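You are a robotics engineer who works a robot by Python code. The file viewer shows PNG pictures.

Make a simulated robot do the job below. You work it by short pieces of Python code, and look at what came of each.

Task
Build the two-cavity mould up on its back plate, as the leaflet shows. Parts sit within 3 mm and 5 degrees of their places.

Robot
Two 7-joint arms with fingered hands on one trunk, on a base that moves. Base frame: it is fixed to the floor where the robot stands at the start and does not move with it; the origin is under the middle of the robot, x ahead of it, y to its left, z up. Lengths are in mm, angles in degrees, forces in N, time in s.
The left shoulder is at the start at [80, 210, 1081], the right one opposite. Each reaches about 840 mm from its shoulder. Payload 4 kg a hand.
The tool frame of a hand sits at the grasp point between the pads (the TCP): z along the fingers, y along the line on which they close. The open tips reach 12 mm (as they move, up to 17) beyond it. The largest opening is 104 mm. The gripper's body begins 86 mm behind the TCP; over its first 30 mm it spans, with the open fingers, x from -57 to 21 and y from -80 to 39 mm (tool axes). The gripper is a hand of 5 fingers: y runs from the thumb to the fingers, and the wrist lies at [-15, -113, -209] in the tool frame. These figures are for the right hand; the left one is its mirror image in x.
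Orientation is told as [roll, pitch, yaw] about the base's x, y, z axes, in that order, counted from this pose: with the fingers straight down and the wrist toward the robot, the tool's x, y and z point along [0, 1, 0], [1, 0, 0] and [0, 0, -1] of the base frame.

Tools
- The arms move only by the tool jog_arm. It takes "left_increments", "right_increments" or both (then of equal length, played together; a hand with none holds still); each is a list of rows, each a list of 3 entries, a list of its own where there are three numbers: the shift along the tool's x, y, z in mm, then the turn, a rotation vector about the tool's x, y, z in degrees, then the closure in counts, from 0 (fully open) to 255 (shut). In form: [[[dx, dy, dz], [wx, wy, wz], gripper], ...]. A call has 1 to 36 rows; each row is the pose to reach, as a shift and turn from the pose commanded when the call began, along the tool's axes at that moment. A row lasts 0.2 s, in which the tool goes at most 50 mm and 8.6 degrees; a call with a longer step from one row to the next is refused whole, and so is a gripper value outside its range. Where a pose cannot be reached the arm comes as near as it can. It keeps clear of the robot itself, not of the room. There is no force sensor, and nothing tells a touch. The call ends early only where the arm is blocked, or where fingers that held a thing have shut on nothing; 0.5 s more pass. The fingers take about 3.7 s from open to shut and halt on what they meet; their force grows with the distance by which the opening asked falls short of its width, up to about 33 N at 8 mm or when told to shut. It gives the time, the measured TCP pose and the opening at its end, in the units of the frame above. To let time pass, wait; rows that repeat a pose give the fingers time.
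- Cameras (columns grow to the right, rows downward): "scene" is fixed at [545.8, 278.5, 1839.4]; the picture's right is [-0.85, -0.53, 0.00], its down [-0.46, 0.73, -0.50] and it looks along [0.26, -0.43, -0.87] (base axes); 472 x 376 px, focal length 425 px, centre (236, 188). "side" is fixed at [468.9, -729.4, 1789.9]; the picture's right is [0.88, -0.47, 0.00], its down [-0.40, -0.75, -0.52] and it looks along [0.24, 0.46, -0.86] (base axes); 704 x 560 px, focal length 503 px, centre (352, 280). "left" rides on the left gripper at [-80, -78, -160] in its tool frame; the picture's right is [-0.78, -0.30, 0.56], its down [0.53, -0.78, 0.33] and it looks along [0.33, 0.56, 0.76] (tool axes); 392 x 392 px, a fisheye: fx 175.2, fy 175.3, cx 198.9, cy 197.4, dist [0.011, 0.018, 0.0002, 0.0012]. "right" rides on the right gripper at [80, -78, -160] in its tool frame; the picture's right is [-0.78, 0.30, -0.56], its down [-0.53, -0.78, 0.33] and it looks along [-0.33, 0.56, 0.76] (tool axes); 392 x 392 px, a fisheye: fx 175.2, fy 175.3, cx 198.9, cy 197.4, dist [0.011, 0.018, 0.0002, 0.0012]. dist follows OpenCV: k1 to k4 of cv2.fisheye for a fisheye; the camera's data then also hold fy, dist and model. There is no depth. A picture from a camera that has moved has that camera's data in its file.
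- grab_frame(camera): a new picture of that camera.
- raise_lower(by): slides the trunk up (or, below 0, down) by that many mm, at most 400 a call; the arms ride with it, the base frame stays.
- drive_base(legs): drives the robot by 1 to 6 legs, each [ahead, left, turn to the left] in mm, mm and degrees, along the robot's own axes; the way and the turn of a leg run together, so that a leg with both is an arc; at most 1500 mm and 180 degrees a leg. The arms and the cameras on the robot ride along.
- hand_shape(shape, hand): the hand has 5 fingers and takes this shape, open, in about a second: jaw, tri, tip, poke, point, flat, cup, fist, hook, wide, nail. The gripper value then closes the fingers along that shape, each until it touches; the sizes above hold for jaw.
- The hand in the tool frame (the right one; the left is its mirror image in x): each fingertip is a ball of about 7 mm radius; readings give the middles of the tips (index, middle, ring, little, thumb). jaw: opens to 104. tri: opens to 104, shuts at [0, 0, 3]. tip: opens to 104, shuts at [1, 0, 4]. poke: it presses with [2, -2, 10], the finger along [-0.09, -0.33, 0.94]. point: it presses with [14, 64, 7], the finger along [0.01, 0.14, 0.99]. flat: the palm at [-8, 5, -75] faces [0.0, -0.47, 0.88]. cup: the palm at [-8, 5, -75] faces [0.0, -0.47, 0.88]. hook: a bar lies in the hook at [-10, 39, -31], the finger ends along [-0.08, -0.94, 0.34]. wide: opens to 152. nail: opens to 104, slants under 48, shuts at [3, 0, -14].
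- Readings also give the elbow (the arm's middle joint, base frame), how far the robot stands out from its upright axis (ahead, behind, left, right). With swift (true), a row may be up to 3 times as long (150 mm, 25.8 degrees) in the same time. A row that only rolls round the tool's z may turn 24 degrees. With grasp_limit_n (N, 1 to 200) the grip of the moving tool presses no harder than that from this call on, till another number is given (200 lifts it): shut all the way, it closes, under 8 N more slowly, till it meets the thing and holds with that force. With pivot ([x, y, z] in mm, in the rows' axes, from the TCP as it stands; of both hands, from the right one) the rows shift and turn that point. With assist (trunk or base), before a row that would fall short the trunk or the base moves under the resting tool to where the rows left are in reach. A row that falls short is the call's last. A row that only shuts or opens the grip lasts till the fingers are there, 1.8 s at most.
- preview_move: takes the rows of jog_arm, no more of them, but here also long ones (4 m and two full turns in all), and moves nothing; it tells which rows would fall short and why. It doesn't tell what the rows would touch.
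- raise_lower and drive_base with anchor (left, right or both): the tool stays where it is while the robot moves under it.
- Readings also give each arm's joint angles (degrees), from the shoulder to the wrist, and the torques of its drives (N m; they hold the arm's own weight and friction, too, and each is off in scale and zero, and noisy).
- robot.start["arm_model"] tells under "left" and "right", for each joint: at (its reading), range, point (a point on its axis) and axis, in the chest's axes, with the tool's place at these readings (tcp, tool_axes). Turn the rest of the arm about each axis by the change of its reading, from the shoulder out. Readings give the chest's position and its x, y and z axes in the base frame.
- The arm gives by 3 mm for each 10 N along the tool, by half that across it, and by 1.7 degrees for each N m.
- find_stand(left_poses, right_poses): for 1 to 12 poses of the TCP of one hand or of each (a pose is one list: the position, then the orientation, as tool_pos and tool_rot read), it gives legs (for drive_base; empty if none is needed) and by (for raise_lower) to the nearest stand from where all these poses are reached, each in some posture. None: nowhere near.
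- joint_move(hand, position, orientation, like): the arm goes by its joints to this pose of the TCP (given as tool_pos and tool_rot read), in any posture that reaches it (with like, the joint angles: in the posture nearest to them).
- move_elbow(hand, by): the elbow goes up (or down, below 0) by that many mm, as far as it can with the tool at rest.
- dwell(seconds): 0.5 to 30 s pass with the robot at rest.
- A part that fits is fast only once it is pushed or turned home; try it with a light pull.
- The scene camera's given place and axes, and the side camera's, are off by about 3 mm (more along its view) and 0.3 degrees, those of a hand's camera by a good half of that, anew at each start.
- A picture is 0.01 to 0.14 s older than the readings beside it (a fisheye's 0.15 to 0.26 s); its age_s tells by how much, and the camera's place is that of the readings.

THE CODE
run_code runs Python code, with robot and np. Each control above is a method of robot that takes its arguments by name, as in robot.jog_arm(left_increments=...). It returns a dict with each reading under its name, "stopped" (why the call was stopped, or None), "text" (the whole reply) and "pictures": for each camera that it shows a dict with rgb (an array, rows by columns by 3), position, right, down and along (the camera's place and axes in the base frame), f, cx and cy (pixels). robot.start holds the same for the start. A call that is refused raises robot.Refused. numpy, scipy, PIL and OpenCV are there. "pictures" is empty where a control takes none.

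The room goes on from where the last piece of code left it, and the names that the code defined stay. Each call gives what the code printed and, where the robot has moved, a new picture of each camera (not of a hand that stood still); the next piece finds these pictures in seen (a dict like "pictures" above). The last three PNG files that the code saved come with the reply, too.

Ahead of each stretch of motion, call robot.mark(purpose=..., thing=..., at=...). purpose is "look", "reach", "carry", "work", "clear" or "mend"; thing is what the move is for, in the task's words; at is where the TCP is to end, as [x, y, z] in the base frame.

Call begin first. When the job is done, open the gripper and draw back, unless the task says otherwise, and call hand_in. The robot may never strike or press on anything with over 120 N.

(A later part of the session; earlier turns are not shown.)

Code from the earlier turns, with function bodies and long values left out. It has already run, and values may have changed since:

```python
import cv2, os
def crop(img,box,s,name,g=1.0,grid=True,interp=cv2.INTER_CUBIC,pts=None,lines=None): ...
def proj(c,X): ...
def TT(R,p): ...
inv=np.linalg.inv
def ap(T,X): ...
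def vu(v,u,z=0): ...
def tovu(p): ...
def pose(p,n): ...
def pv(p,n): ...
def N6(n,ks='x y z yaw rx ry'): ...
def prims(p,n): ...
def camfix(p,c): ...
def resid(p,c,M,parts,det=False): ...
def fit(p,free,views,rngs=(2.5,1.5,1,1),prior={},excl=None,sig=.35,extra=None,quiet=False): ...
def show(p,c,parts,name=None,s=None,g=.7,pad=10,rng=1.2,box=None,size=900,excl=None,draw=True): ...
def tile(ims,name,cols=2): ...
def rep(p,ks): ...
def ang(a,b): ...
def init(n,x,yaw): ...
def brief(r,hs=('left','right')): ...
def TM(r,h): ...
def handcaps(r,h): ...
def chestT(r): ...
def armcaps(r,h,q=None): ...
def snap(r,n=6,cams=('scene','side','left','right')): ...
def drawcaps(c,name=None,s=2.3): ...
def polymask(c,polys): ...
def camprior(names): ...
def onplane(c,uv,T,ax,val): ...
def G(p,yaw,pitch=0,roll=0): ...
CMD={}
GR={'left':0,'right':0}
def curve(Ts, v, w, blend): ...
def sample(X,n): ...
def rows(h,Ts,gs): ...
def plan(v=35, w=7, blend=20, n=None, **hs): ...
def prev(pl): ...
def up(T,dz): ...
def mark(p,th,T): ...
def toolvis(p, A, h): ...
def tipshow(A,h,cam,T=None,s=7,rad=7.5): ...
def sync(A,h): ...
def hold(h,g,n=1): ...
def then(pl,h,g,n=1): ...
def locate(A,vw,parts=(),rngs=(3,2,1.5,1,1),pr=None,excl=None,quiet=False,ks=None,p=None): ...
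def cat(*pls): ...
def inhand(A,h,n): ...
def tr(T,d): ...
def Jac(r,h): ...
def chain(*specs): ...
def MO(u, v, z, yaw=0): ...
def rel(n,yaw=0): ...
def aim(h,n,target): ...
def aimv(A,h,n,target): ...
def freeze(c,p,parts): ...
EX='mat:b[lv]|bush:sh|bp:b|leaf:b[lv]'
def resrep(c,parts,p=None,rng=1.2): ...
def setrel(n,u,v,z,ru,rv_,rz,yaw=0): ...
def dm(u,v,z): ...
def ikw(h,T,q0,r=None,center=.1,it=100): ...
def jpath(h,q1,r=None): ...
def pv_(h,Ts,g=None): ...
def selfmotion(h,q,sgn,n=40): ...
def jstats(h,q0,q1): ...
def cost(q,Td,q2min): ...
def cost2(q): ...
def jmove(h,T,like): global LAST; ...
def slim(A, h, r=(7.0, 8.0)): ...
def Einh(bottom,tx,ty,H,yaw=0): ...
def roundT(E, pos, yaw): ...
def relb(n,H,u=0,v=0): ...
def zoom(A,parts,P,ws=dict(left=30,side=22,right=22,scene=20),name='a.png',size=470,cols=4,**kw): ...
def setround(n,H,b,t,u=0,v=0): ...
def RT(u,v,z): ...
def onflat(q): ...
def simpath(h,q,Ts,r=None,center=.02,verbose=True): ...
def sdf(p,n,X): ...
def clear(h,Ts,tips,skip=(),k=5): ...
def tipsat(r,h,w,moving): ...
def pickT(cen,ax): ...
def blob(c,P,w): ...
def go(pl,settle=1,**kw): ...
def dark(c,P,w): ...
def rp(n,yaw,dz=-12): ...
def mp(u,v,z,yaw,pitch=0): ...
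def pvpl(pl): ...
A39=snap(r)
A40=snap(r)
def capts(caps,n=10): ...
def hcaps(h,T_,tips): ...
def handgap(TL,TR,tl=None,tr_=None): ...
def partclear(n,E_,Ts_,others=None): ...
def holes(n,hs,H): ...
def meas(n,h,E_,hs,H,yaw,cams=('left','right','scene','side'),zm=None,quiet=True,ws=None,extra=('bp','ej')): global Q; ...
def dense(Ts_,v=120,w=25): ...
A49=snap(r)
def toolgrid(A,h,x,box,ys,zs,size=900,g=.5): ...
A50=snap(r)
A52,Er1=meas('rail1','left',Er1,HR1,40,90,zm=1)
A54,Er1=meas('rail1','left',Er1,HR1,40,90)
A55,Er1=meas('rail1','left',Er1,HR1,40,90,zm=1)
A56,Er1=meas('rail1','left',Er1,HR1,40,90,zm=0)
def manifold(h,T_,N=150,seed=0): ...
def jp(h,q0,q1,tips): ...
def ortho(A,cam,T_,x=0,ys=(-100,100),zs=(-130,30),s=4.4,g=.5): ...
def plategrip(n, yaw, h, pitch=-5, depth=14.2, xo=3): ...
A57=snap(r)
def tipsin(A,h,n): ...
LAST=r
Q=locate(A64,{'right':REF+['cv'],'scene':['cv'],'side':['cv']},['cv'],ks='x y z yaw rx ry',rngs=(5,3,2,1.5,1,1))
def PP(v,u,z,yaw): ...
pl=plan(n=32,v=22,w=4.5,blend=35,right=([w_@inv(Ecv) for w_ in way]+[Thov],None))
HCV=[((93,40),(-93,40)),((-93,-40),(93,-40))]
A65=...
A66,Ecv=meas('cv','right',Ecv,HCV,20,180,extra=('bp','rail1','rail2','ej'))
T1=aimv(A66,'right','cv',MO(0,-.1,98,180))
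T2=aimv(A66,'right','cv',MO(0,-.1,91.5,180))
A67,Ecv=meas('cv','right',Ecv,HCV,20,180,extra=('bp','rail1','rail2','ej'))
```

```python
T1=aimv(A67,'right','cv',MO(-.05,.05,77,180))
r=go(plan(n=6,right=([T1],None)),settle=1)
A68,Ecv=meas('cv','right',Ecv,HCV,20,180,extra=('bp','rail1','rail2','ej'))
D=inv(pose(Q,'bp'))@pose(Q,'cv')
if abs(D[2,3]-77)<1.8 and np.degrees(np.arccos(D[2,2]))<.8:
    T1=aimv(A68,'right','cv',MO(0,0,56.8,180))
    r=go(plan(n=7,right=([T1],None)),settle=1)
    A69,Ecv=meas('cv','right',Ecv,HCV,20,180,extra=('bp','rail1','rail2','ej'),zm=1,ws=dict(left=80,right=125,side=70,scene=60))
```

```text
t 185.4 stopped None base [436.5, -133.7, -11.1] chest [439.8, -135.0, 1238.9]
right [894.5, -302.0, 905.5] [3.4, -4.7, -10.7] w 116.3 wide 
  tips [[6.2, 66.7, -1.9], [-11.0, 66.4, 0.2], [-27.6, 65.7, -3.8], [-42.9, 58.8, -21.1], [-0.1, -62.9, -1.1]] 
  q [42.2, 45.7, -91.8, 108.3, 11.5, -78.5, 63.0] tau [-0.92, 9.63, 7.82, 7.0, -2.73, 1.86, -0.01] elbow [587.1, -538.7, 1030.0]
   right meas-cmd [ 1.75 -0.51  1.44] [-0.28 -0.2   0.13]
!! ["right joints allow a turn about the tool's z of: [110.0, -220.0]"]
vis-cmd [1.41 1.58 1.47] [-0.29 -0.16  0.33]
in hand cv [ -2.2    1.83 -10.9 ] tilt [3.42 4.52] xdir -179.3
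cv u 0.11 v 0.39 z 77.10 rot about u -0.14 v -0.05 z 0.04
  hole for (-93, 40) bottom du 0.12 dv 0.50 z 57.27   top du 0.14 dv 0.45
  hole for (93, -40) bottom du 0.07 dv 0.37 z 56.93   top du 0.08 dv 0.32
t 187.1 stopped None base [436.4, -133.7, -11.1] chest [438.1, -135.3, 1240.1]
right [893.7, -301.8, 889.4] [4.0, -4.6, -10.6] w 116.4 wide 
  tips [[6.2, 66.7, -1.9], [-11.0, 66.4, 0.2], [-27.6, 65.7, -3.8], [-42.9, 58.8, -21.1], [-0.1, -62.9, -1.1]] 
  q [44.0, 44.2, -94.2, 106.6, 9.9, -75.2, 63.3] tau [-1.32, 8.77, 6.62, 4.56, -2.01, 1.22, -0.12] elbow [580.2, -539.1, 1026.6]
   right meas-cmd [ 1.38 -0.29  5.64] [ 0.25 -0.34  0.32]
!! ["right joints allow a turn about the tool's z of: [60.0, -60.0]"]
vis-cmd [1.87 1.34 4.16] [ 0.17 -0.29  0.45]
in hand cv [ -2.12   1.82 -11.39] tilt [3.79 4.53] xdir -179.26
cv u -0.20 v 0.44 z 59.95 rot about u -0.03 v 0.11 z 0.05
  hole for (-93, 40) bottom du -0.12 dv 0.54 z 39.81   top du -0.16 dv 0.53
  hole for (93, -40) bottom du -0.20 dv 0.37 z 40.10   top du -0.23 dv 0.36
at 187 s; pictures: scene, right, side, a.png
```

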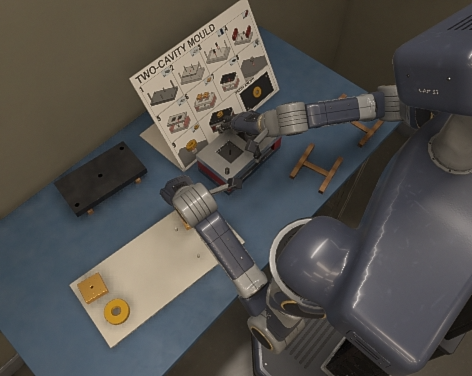

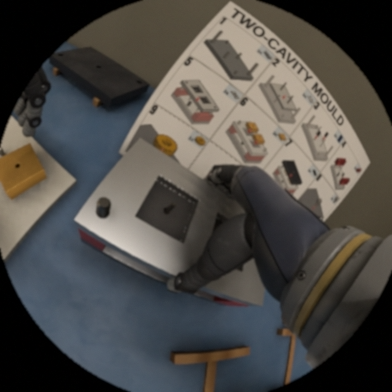

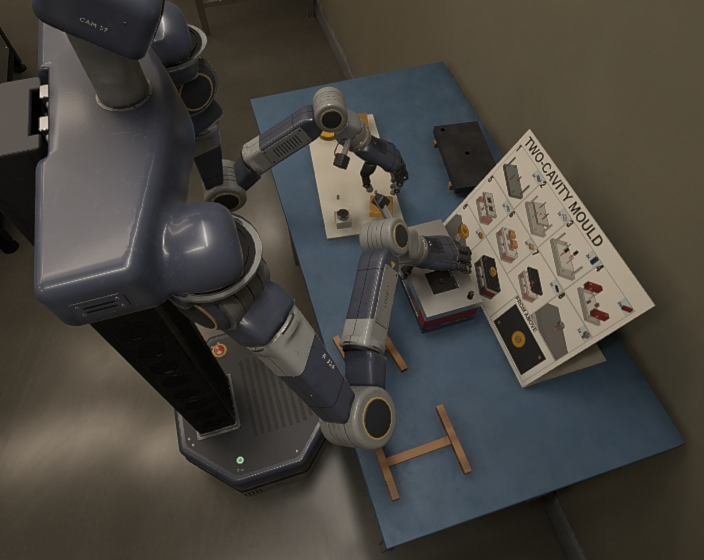

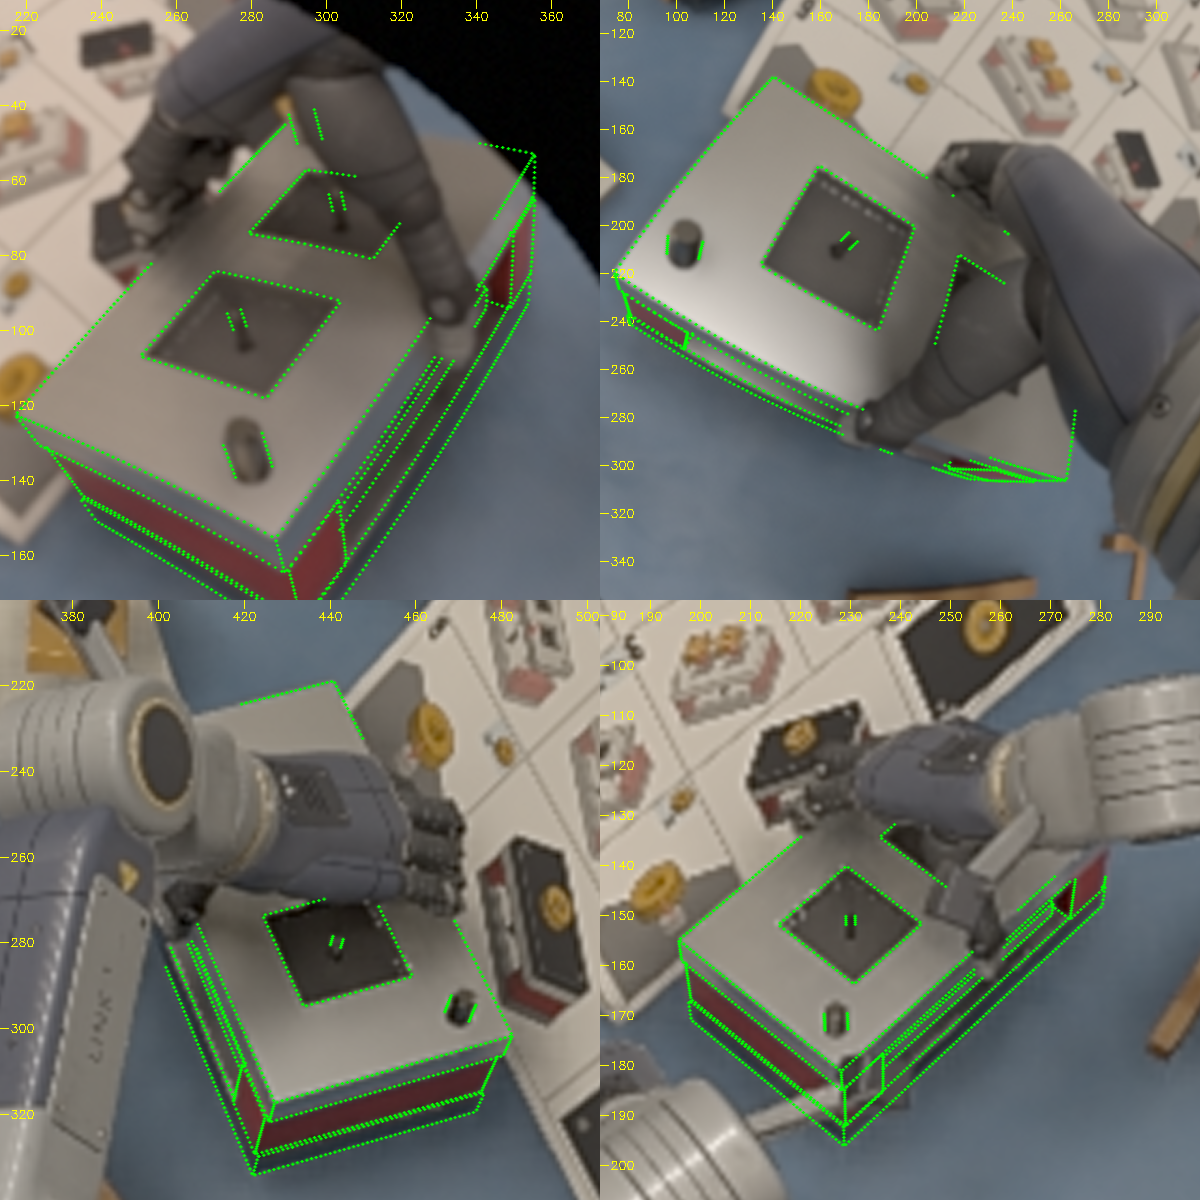

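```python
REF=['bp','mat','leaf','tp','ins2','ins1','rail2','rail1','cv']
TRv=G([795,-525,945],54)
Tu=up(CMD['right'],70)
mark('clear','cavity plate',TRv)
r=go(hold('right',32,1),settle=0)
pl=plan(v=32,w=7,blend=20,right=([Tu,G(vu(925,-230,968),18,-2),TRv],32)); print(len(pl['right'][0]),pvpl(pl))
clear('right',pl['right'][0][2:],LAST['right_fingertips'])
```

```text
t 188.8 stopped None base [436.5, -133.7, -11.1] chest [438.6, -135.6, 1239.0]
right [894.9, -302.4, 885.3] [3.8, -4.3, -10.6] w 132.9 wide 
  tips [[5.7, 73.9, -5.5], [-10.8, 73.8, -5.1], [-27.5, 74.4, -9.0], [-43.0, 70.0, -29.1], [-1.1, -74.1, -6.8]] 
  q [44.0, 44.0, -94.3, 106.2, 9.9, -75.0, 63.2] tau [-1.29, 7.0, 4.21, 4.28, -0.85, 0.46, -0.29] elbow [576.4, -539.2, 1025.5]
   right meas-cmd [ 2.58 -0.89  1.54] [ 0.11 -0.01  0.3 ]
!! ["right joints allow a turn about the tool's z of: [60.0, -60.0]"]
14 every row is in reach
cv/thD 35@0
at 189 s; pictures: scene, right, side
```

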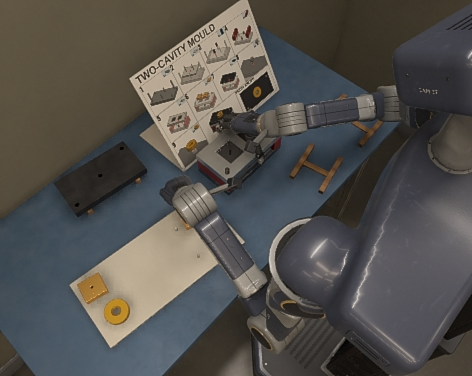

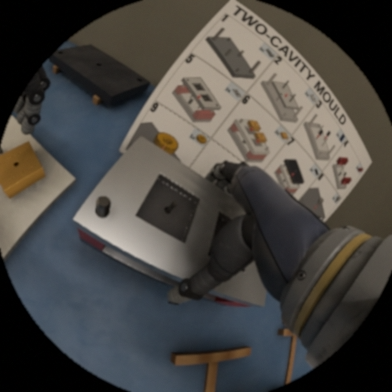

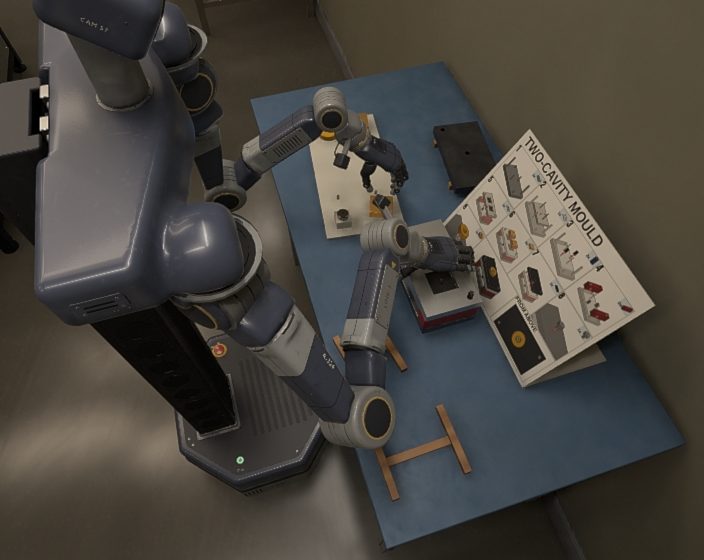

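```python
r=go(pl,settle=0)
mark('reach','insert',rp('ins2',-31.1,-3))
r=robot.hand_shape(shape='tri',hand='left'); LAST=r; GR['left']=0; brief(r,['left'])
A70=snap(r)
print(prims(Q,'ins2'),prims(Q,'ins1'),[k for k in Q if '.' not in k or k.split('.')[1] not in('x','y','z','yaw','rx','ry')])
Q=locate(A70,{'left':REF+['bush','ring'],'right':REF,'scene':['rail1','rail2','bp','cv','ins1','ins2'],'side':['rail1','rail2','bp','cv','ins1','ins2']},['cv','ins2','ins1'],ks='x y z yaw',rngs=(5,3,2,1.5,1,1))
rel('cv',180); E=inhand(A70,'left','ins2')
ims=[show(Q,A70[c_],[n_],size=450,excl=EX,rng=0,box=np.r_[proj(camfix(Q,A70[c_]),pose(Q,n_)[:3,3])-w_,proj(camfix(Q,A70[c_]),pose(Q,n_)[:3,3])+w_].astype(int)) for c_,n_,w_ in [('left','ins2',36),('side','ins2',22),('scene','ins1',22),('left','cv',70),('right','cv',60),('side','cv',55),('scene','cv',48)]]
tile(ims+[crop(A70['left']['avg'],[188,200,260,272],450/72,None,.7)],'a.png',4)
```

```text
t 192.1 stopped None base [436.5, -133.7, -11.1] chest [438.0, -135.1, 1239.0]
right [796.4, -527.0, 945.6] [0.1, -0.3, 54.1] w 132.8 wide 
  tips [[5.7, 73.9, -5.5], [-10.8, 73.8, -5.1], [-27.5, 74.4, -9.0], [-43.0, 70.0, -29.1], [-0.3, -74.6, -7.2]] 
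  q [81.9, 65.9, -84.4, 91.9, 97.9, -75.9, -59.9] tau [-1.51, 9.83, 5.31, 2.41, 0.68, 0.41, -0.21] elbow [441.7, -625.8, 1117.5]
   right meas-cmd [ 1.4 -2.   0.6] [ 0.3 -0.1  0.1]
!! ["right joints allow a turn about the tool's z of: [130.0, -140.0]"]
t 193.0 stopped None base [436.5, -133.7, -11.1] chest [438.0, -135.1, 1239.0]
left [902.4, -71.8, 902.8] [0.2, 0.1, -31.0] w 101.5 tri 
  tips [[-7.9, 58.3, 3.1], [8.9, 57.6, 4.5], [24.7, -8.2, -51.1], [36.1, -9.5, -58.2], [-0.4, -59.3, 1.1]] 
  q [27.7, 8.0, -31.4, 114.6, 13.2, -85.2, -12.0] tau [0.73, 5.83, 0.12, 5.04, 0.27, 0.81, 0.01] elbow [576.0, 75.1, 940.0]
[('box', 'b', np.float64(52.700781371700764), np.float64(56.14722589952622), np.float64(-17.863882334750834), 0), ('hole', 'h', 0, 0, 0, np.float64(3.207304437728809))] [('box', 'b', np.float64(56.30439820755818), np.float64(53.09076240683059), np.float64(-17.863882334750834), 0), ('hole', 'h', 0, 0, 0, np.float64(3.207304437728809))] ['mat_L', 'mat_W', 'mat_H', 'bp_L', 'bp_W', 'bp_H', 'bp_px', 'bp_py', 'bp_ph', 'bp_pr', 'bp_gy', 'bp_gh', 'bp_gr', 'bp_dy', 'bp_dh', 'bp_dr', 'ej_L', 'ej_W', 'ej_H', 'ej_px', 'ej_ph', 'ej_pr', 'ej_hy', 'ej_hr', 'cv_L', 'cv_W', 'cv_H', 'cv_hx', 'cv_hy', 'cv_hr', 'cv_px', 'cv_pL', 'cv_pW', 'cv_pd', 'cv_er', 'tp_L', 'tp_W', 'tp_H', 'tp_hx', 'tp_hy', 'tp_hr', 'tp_cr', 'rail_L', 'rail_W', 'rail_H', 'rail_bx', 'rail_sx', 'rail_br', 'rail_sr', 'ins1_L', 'ins1_W', 'ins2_L', 'ins2_W', 'ins_H', 'ins_r', 'sl_H', 'sl_r', 'bush_H', 'bush_r', 'bush_sh', 'bush_sr', 'ring_H', 'ring_r', 'ring_hr', 'blk_L', 'blk_H', '_sd', 'bp_c', 'leaf_L', 'leaf_W', 'leaf_H', 'leaf_c']
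fit n [1494, 1317, 714, 726] rms px [0.213, 0.183, 0.213, 0.222]
  cv [ 894.47 -303.23  899.36 -101.2     0.03    0.11] sd [0.04 0.04 0.07 0.03 0.   0.  ]
  ins2 [903.14 -70.86 847.24  58.91   0.     0.  ] sd [0.21 0.16 0.32 0.38 0.   0.  ]
  ins1 [994.14 210.64 846.78  65.25   0.     0.  ] sd [0.2  0.16 0.28 0.47 0.   0.  ]
  L71 [-0.53  0.19 -0.16 -0.04  0.09 -0.11] sd [0.11 0.07 0.05 0.01 0.01 0.02]
  R71 [-0.15  1.18  1.48 -0.01  0.06 -0.12] sd [0.19 0.16 0.19 0.02 0.02 0.03]
  tool left [901.15 -71.83 903.94] [  0.14  -0.06 -30.96] vis-cmd [-0.97 -0.03  0.68] [ 0.09 -0.12  0.14]
  tool right [ 795.56 -524.85  944.18] [ 0.19 -0.25 54.09] vis-cmd [ 0.56  0.15 -0.82] [0.31 0.   0.09]
cv u -0.26 v 0.35 z 60.06 rot about u -0.03 v 0.11 z 0.05
in hand ins2 [ 1.71  1.15 56.7 ] tilt [0.14 0.06] xdir 0.13
at 193 s; pictures: scene, right, left, side, a.png
```

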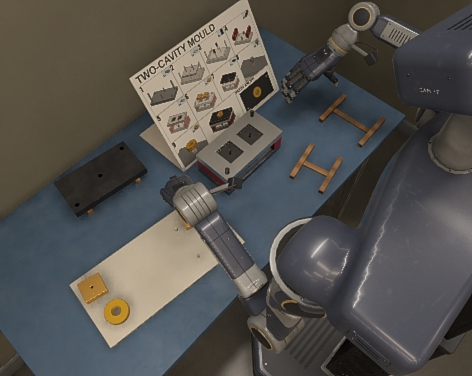

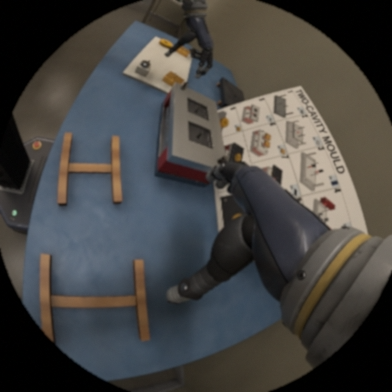

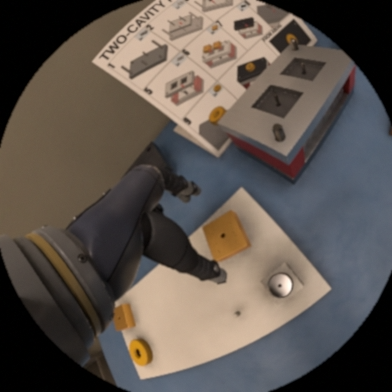

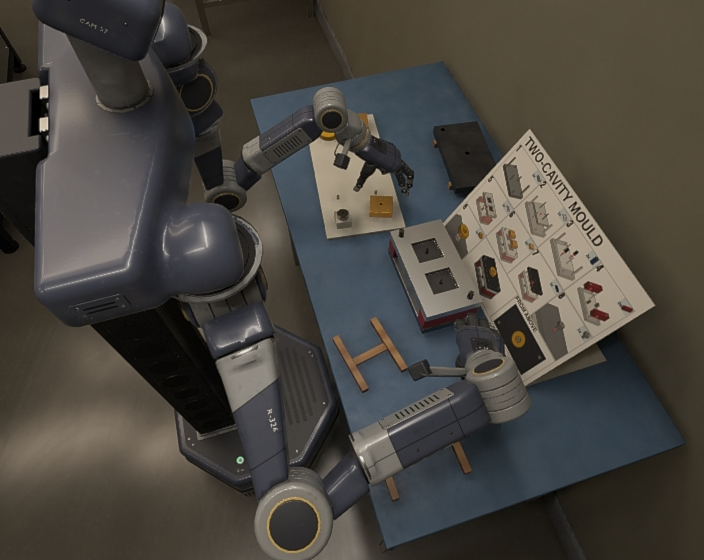

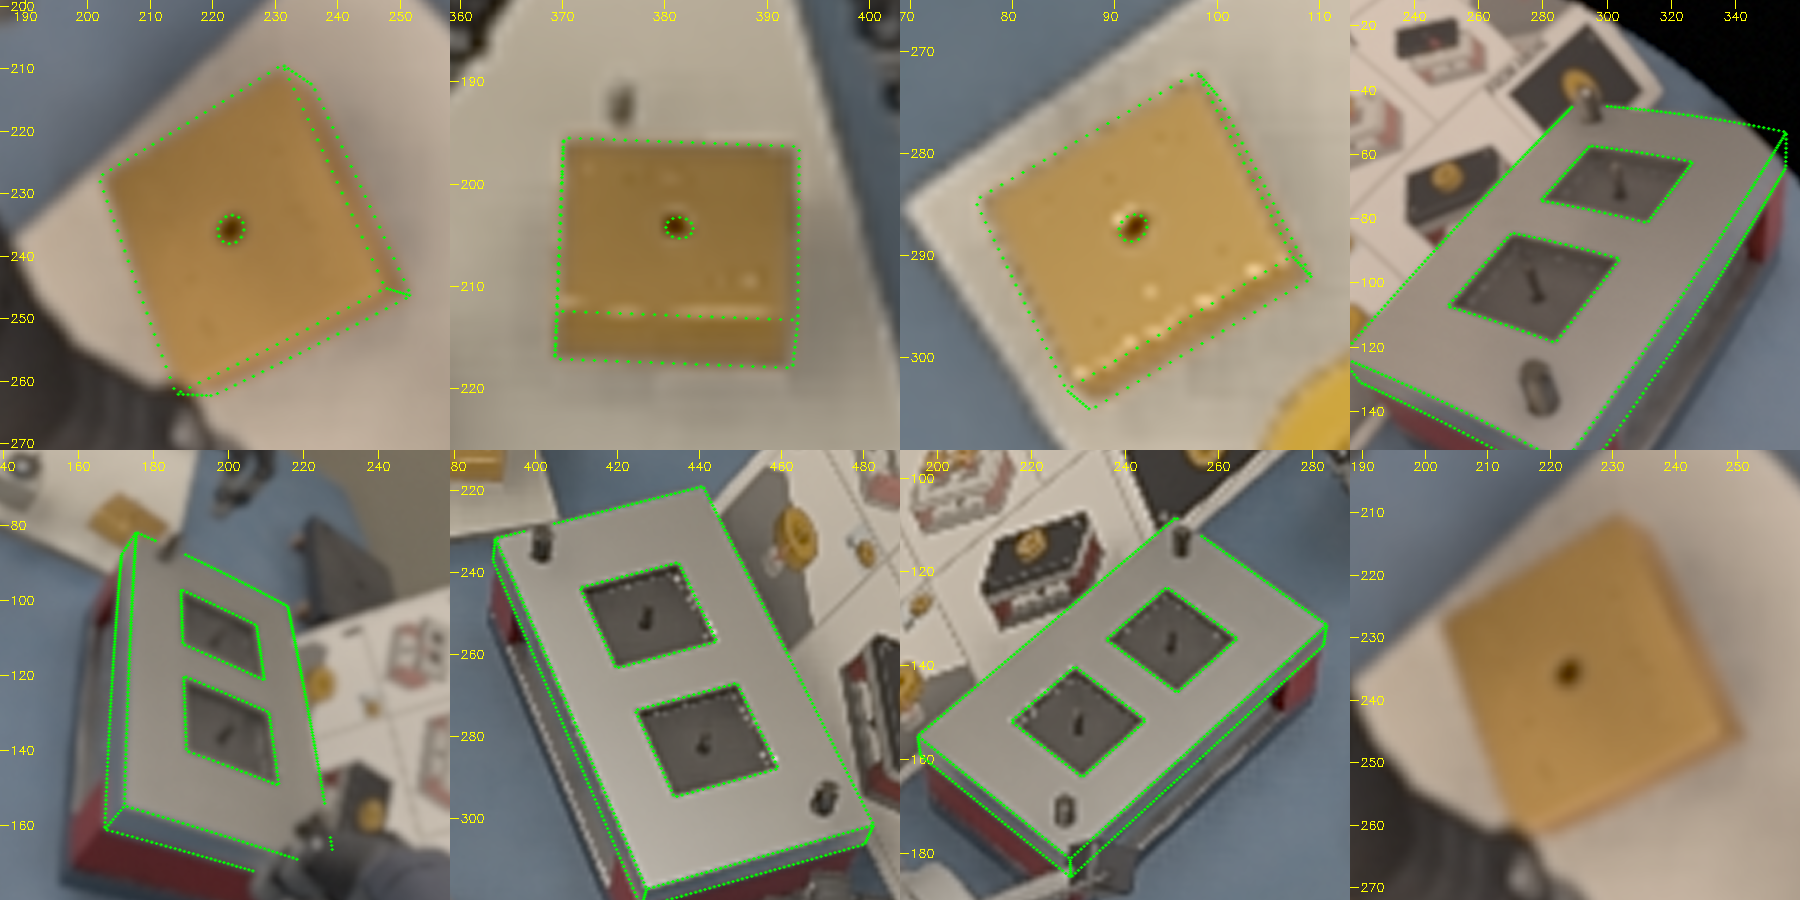

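```python
Qb=dict(Q)
for k_,v_ in dict(x=902.1,y=-71.8,z=848.3).items(): Qb['ins2.'+k_]=v_
Qb['ins_H']=19.1
vs=[(A[c_],['ins2']) for A,c_ in [(A39,'left'),(A40,'left'),(A52,'left'),(A54,'left'),(A55,'left'),(A56,'left'),(A57,'left'),(A70,'left'),(A70,'side'),(A57,'scene'),(A69,'right'),(A65,'right')]]
Qb=fit(Qb,N6('ins2','x y z yaw')+['ins2_L','ins2_W','ins_H','ins_r'],vs,rngs=(2,1.5,1.5,1,1),excl=EX)
print(pv(Qb,'ins2'),[round(Qb[k],2) for k in['ins2_L','ins2_W','ins_H','ins_r']],Qb['_sd'])
for c_,_ in vs: resrep(c_,['ins2'],Qb)
ims=[]
for c_,_ in vs[1:9]:
    m_=proj(camfix(Qb,c_),pose(Qb,'ins2')[:3,3]); w_=np.abs(proj(camfix(Qb,c_),ap(pose(Qb,'ins2'),np.array([[28,28,0],[28,-28,-19],[-28,28,-19],[-28,-28,0.]])))-m_).max()+6
    ims.append(show(Qb,c_,['ins2'],size=450,excl=EX,rng=1.2,box=np.r_[m_-w_,m_+w_].astype(int)))
tile(ims,'a.png',4)
```

```text
fit n [91, 99, 63, 63, 69, 64, 63, 42, 95, 93, 78, 95] rms px [0.418, 0.323, 0.327, 0.344, 0.357, 0.339, 0.343, 0.505, 0.344, 0.373, 0.241, 0.222]
[901.79 -71.01 848.57  59.06   0.     0.  ] [np.float64(52.9), np.float64(54.16), np.float64(18.94), np.float64(3.4)] {'ins2.x': np.float64(0.044744168825943224), 'ins2.y': np.float64(0.042889101279979115), 'ins2.z': np.float64(0.10458102264022504), 'ins2.yaw': np.float64(0.11189414531625634), 'ins2_L': np.float64(0.10038238872193758), 'ins2_W': np.float64(0.06290946113868938), 'ins_H': np.float64(0.18768552377377984), 'ins_r': np.float64(0.049414647722398015)}
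['L', 'L39'] ins2:bt0 0.05±0.38(17)  ins2:bt1f 0.21±0.05(17)  ins2:bl1 -0.00±0.06(17)  ins2:bt2 -0.87±0.63(15)  ins2:bt3 0.69±0.19(15)  ins2:h -0.02±0.23(12)
['L', 'L40'] ins2:bt0 -0.04±0.10(17)  ins2:bt1f 0.23±0.06(17)  ins2:bl1 0.11±0.17(17)  ins2:bt2 0.07±0.45(17)  ins2:bt3 0.67±0.21(16)  ins2:h -0.04±0.34(12)
['L', 'L52'] ins2:bt0 -0.51±0.38(17)  ins2:bt1 0.06±0.06(17)  ins2:bt3 -0.13±0.12(17)  ins2:h 0.10±0.20(12)
['L', 'L54'] ins2:bt0 -0.58±0.46(17)  ins2:bt1 -0.03±0.05(17)  ins2:bt3 -0.12±0.28(17)  ins2:h -0.01±0.17(12)
['L', 'L55'] ins2:bt0 -0.00±0.55(19)  ins2:bt1 -0.10±0.08(19)  ins2:bt3 -0.05±0.39(19)  ins2:h 0.18±0.21(12)
['L', 'L56'] ins2:bt0 0.11±0.59(16)  ins2:bt1 -0.17±0.09(17)  ins2:bt3 -0.04±0.28(19)  ins2:h 0.22±0.25(12)
['L', 'L57'] ins2:bt0 -0.56±0.30(17)  ins2:bt1 0.00±0.08(17)  ins2:bt3 -0.21±0.09(17)  ins2:h 0.12±0.17(12)
['L', 'L71'] ins2:bt0 0.16±0.09(17)  ins2:bt3 1.03±0.09(17)  ins2:h -0.04±0.29(12)
['D'] ins2:bt0 -0.13±0.17(17)  ins2:bt1f -0.17±0.13(11)  ins2:bt2f 0.30±0.19(17)  ins2:bl2 -0.09±0.21(17)  ins2:bt3 0.76±0.46(17)  ins2:h -0.28±0.12(12)
['S'] ins2:bt0f 0.63±0.07(13)  ins2:bt1f 0.25±0.16(17)  ins2:bl1 -0.06±0.05(17)  ins2:bt2 0.11±0.22(17)  ins2:bt3 0.51±0.30(17)  ins2:h -0.24±0.04(12)
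['R', 'R70'] ins2:bt0 0.01±0.07(11)  ins2:bt2f 0.23±0.13(17)  ins2:bl2 -0.00±0.09(17)  ins2:bt3 0.09±0.44(16)  ins2:h -0.15±0.16(12)
['R', 'R66'] ins2:bt0 -0.02±0.15(17)  ins2:bt1 0.18±0.14(17)  ins2:bt2f 0.01±0.14(17)  ins2:bl2 0.08±0.10(17)  ins2:bt3 -0.08±0.54(16)  ins2:h -0.09±0.08(12)
at 193 s; pictures: a.png
```

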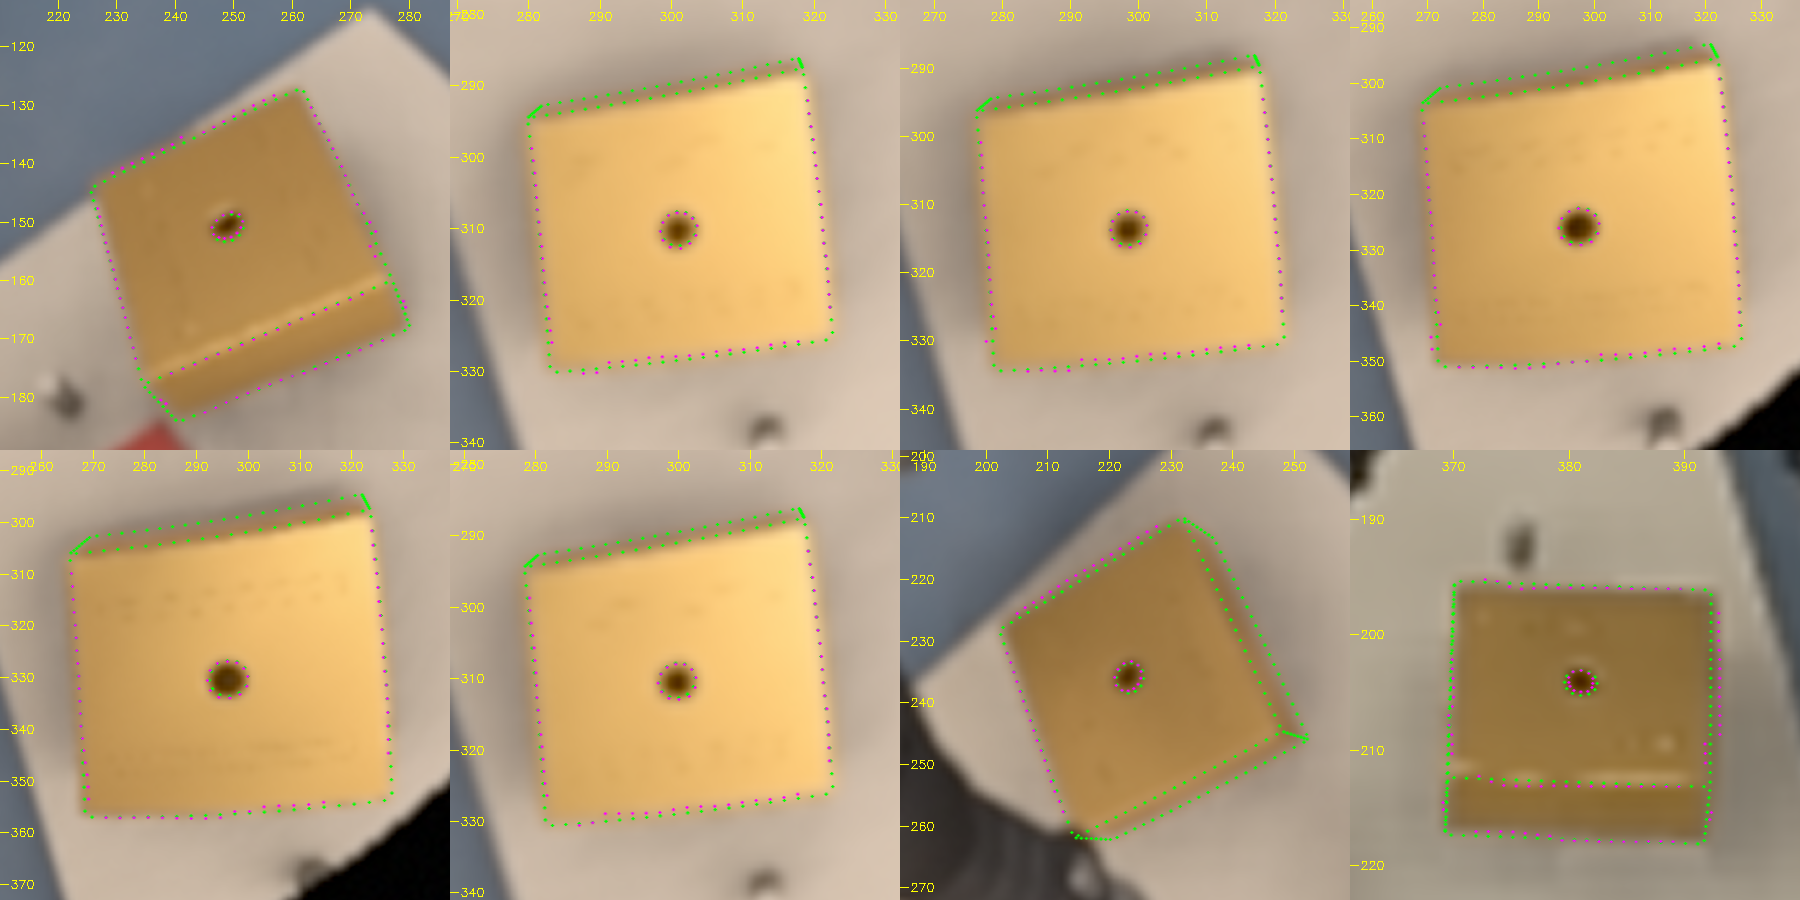

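```python
def rect(c_,T_,z=0,w=40,s=5,p=None):
    cc=camfix(p or Q,c_); X,Y=np.meshgrid(np.arange(-w,w,1/s)+.5/s,-(np.arange(-w,w,1/s)+.5/s))
    U=proj(cc,ap(T_,np.c_[X.ravel(),Y.ravel(),np.full(X.size,z)])).reshape(*X.shape,2).astype(np.float32)
    return cv2.remap(np.float32(c_['avg']),U[...,0]-.5,U[...,1]-.5,cv2.INTER_CUBIC)
def deco(o,txt='',w=40,s=5,g=.8,box=None):
    o=(np.clip(o/255,0,1)**g*255).astype(np.uint8).copy()
    for x in range(-w+10,w,10):
        for y in range(-w+10,w,10): cv2.circle(o,(int((x+w)*s),int((y+w)*s)),1,(0,255,0),-1)
    if box: cv2.rectangle(o,(int((w-box[0]/2)*s),int((w-box[1]/2)*s)),(int((w+box[0]/2)*s),int((w+box[1]/2)*s)),(0,0,255),1)
    cv2.putText(o,txt,(3,12),0,.4,(0,0,255),1); return o
ims=[]
for A,c_,n_ in [(A55,'left','ins2'),(A56,'left','ins2'),(A70,'left','ins2'),(A70,'side','ins2'),(A70,'scene','ins1'),(A49,'left','ins1'),(A50,'left','ins1')]:
    T_=pose(Qb,n_); T_[2,3]=848.3; o=rect(A[c_],T_,-1,p=Qb); ims.append(deco(o,'%s %s'%(n_,ap(inv(T_),camfix(Qb,A[c_])['position']).round(0))))
    f_=(o[...,0]-o[...,2])/(o.sum(2)+1); xs=np.arange(-40,40,.2)+.1; out=[]
    for pr_ in (f_[110:290].mean(0),f_[:,110:290].mean(1)[::-1]):
        for sg in(-1,1):
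            i_=np.interp(sg*22,xs,pr_);o_=np.interp(sg*35,xs,pr_); t=np.arange(22,35,.05); y=np.interp(sg*t,xs,pr_); out.append(sg*t[np.argmax(y<(i_+o_)/2)])
    print(A['k'],c_,n_,np.round(out,1),'L %.1f W %.1f'%(out[1]-out[0],out[3]-out[2]))
for A,c_,T_ in [(A69,'right',MO(40,0,60)),(A70,'left',MO(40,0,60)),(A70,'side',MO(40,0,60)),(A70,'side',MO(-40,0,60)),(A70,'scene',MO(-40,0,60))]:
    ims.append(deco(rect(A[c_],T_),'pocket %s'%ap(inv(T_),camfix(Q,A[c_])['position']).round(0),g=.6))
tile(ims,'a.png',4)
```

```text
55 left ins2 [-28.1  26.8 -28.3  27.8] L 54.9 W 56.0
56 left ins2 [-28.4  26.8 -28.3  27.6] L 55.2 W 55.9
71 left ins2 [-29.2  26.2 -28.4  30.1] L 55.4 W 58.4
71 side ins2 [-22.   26.  -27.8  26.2] L 48.0 W 54.0
71 scene ins1 [-29.3  27.  -25.9  32.7] L 56.2 W 58.6
49 left ins1 [-23.4  29.2 -26.5  27.4] L 52.5 W 53.8
50 left ins1 [-22.   29.5 -26.3  27.5] L 51.5 W 53.7
at 193 s; pictures: a.png
```

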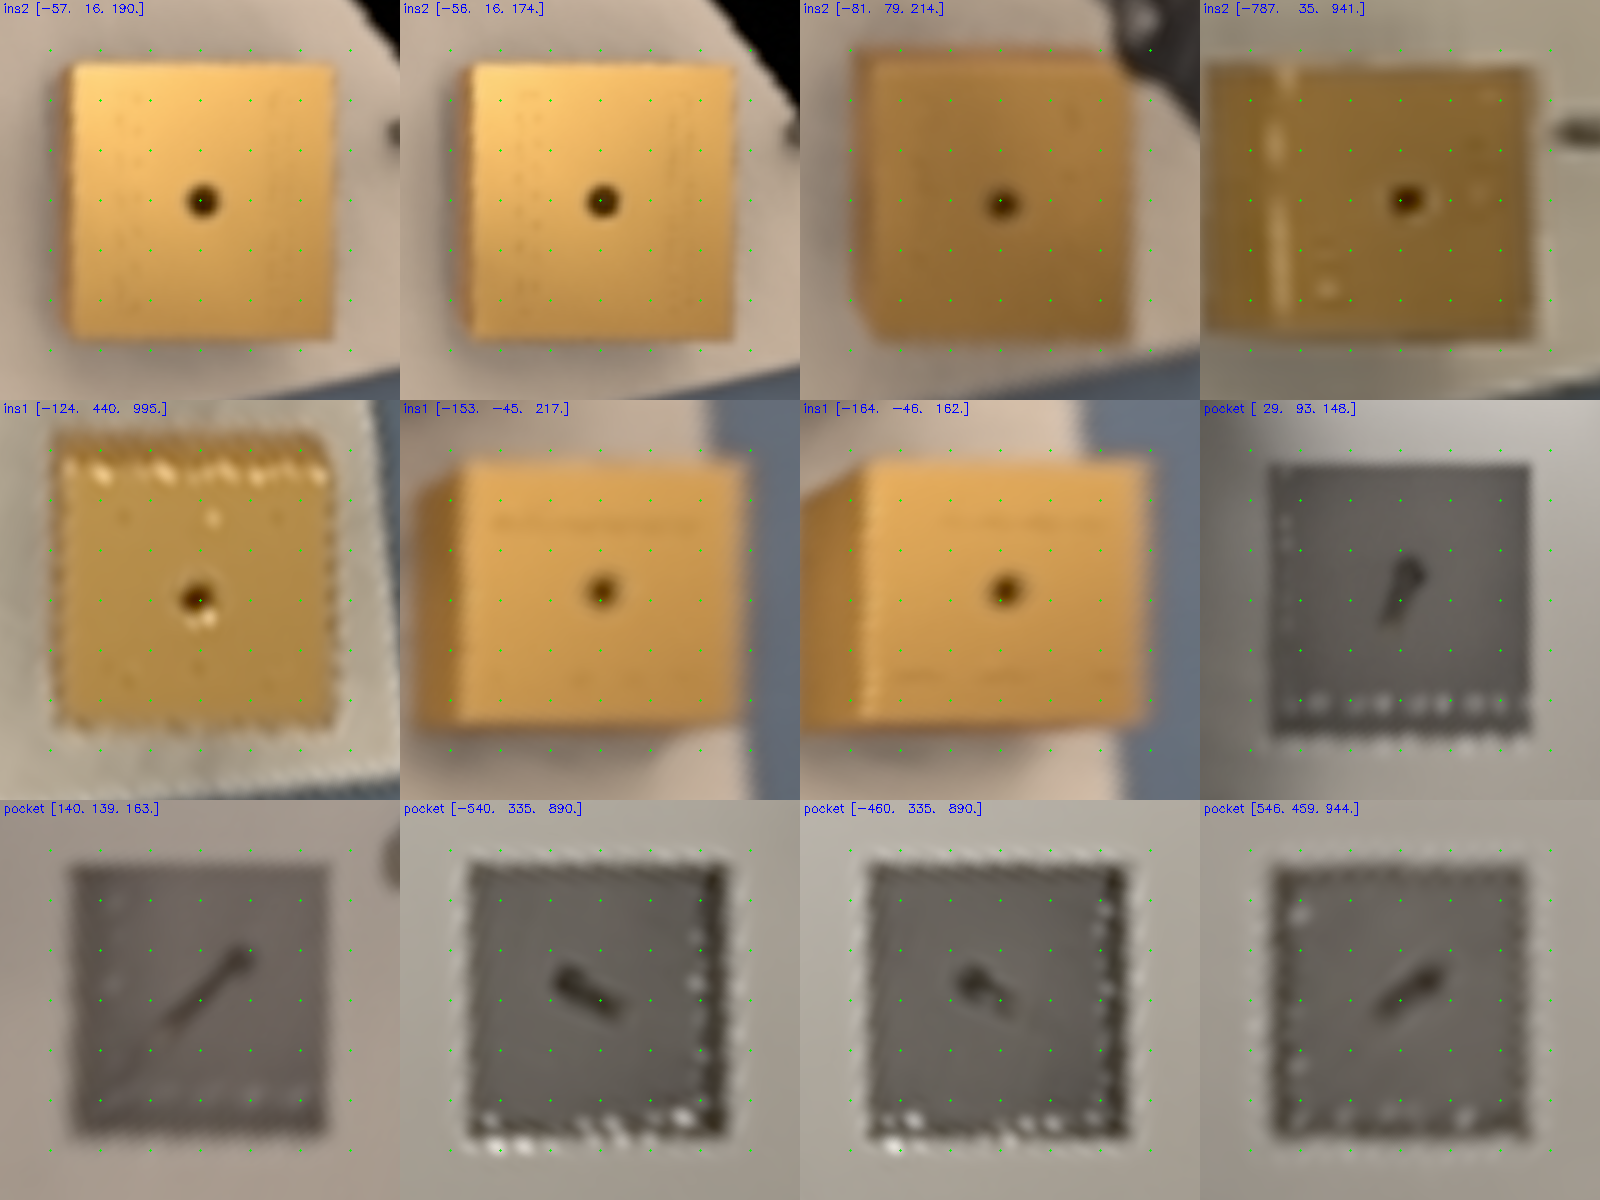

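```python
Q.update({'ins2.x':901.9,'ins2.y':-71.0,'ins2.z':848.6,'ins2.yaw':59.0,'ins2_L':52.7,'ins2_W':55.5,'ins_H':19.4,'ins_r':3.4,'ins1_L':55.5,'ins1_W':52.7,'ins1.z':848.6,'ins1.x':993.0,'ins1.y':210.6})
sync(A70,'left')
Tg=rp('ins2',-31.0,-3.2)
r=go(plan(n=8,left=([Tg],[(0,10),(.8,92),(1,92)])),settle=1,grasp_limit_n=12)
A71=snap(r); slim(A71,'left')
Q=locate(A71,{'left':REF+['bush','ring']},[]); E=inhand(A71,'left','ins2'); tipsin(A71,'left','ins2')
```

```text
t 195.3 stopped None base [436.5, -133.7, -11.1] chest [437.9, -135.1, 1239.0]
left [902.6, -70.9, 845.6] [0.2, 0.1, -31.0] w 66.4 tri 
  tips [[-10.1, 39.6, 3.5], [9.7, 39.6, 4.5], [24.1, -7.4, -55.9], [36.9, -7.5, -61.5], [0.7, -41.5, 2.3]] 
  q [28.7, 1.3, -30.3, 107.9, 12.0, -73.8, -17.9] tau [0.64, 5.3, -0.06, 5.9, 0.3, 0.79, 0.05] elbow [542.3, 64.3, 940.9]
   left meas-cmd [0.7 0.1 0.2] [ 0.22 -0.02 -0.  ]
!! ["left joints allow a turn about the tool's z of: [200.0, -90.0]"]
fit n [1170] rms px [0.169]
  L72 [ 1.25 -0.19 -0.52  0.    0.08  0.02] sd [0.06 0.06 0.04 0.01 0.01 0.02]
  tool left [902.73 -70.39 846.81] [  0.08  -0.02 -30.97] vis-cmd [0.83 0.61 1.41] [ 0.06 -0.06  0.03]
in hand ins2 [-0.95 -0.4  -1.8 ] tilt [0.08 0.02] xdir 0.03
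tips in ins2 [[-9.1, -40.0, -5.3], [10.7, -40.0, -6.3], [25.0, 7.0, 54.1], [37.8, 7.1, 59.8], [1.6, 41.1, -4.1]]
at 195 s; pictures: scene, left, side
```

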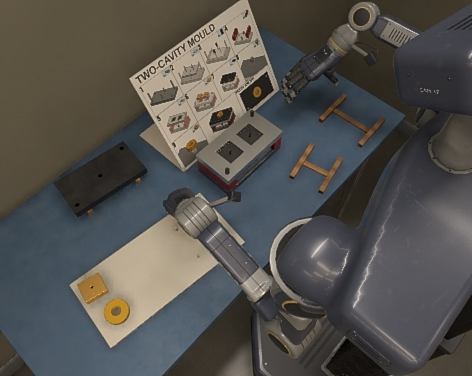

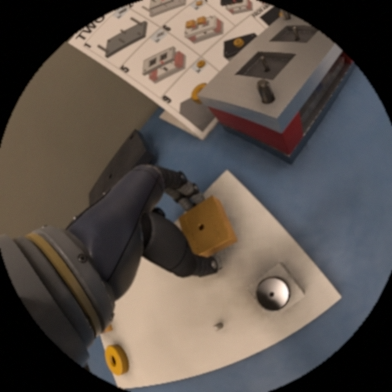

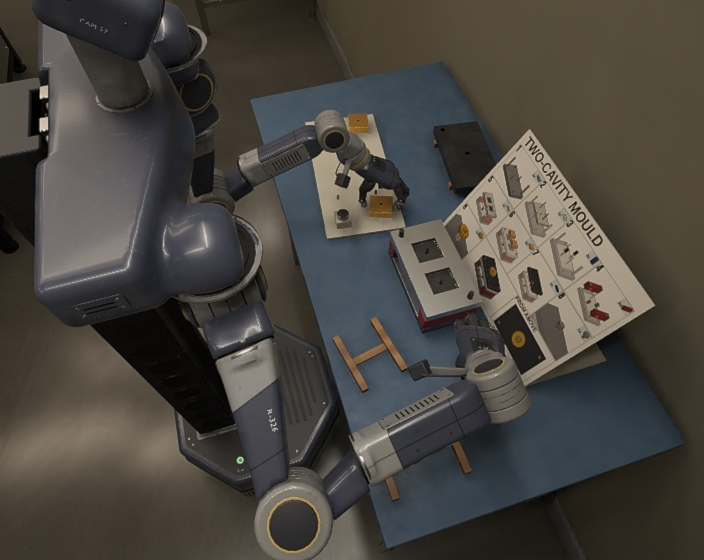

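```python
T1=CMD['left']@TT(np.eye(3),[-.8,-.3,1.7])
r=go({'left':([T1,T1,T1],[100,100,160])},settle=0,grasp_limit_n=12)
r=go(hold('left',160,1),settle=0) if r['left_grip_width']>55 else r
A72=snap(r); slim(A72,'left')
REF=['bp','mat','leaf','tp','ins1','rail2','rail1','cv']
Q=locate(A72,{'left':REF+['bush','ring','ins2'],'side':['ins2'],'right':REF+['ins2']},['ins2'],ks='x y yaw'); E=inhand(A72,'left','ins2'); tipsin(A72,'left','ins2')
tile([deco(rect(A[c_],pose(Q,'ins2')),box=(52.7,56)) for A,c_ in[(A71,'left'),(A72,'left'),(A72,'side'),(A72,'right')]],'a.png',4)
```

```text
t 196.9 stopped None base [436.5, -133.7, -11.1] chest [437.9, -135.1, 1239.0]
left [903.1, -71.3, 844.7] [0.1, 0.1, -31.0] w 49.6 tri 
  tips [[-8.2, 32.0, 4.1], [8.7, 32.1, 3.4], [24.3, -6.7, -62.5], [35.4, -7.2, -66.7], [-1.2, -33.0, 3.0]] 
  q [28.7, 1.1, -30.3, 107.8, 11.9, -73.4, -18.0] tau [0.58, 5.91, 0.1, 6.35, 0.36, 1.01, 0.06] elbow [542.1, 63.4, 937.4]
   left meas-cmd [1.87 0.23 1.  ] [ 0.14  0.03 -0.  ]
!! ["left joints allow a turn about the tool's z of: [200.0, -90.0]"]
fit n [1170, 95, 1189] rms px [0.195, 0.332, 0.192]
  ins2 [902.02 -70.76 848.6   58.3    0.     0.  ] sd [0.11 0.1  0.   0.35 0.   0.  ]
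  L73 [ 1.41  0.72 -1.18 -0.15  0.05 -0.07] sd [0.06 0.06 0.04 0.01 0.01 0.02]
  R73 [-0.07  1.01  1.45 -0.04  0.06 -0.13] sd [0.19 0.15 0.19 0.02 0.02 0.03]
  tool left [902.04 -71.13 844.84] [  0.06   0.02 -31.01] vis-cmd [0.81 0.4  1.14] [ 0.07 -0.01 -0.01]
  tool right [ 795.67 -524.82  944.27] [ 0.19 -0.23 54.11] vis-cmd [ 0.67  0.18 -0.73] [0.3  0.02 0.11]
in hand ins2 [ 0.31 -0.21 -3.76] tilt [ 0.06 -0.02] xdir 0.69
tips in ins2 [[-8.1, -32.3, -7.9], [8.8, -32.2, -7.2], [23.8, 6.8, 58.8], [34.9, 7.4, 63.0], [-1.9, 32.8, -6.7]]
at 197 s; pictures: scene, left, side, a.png
```

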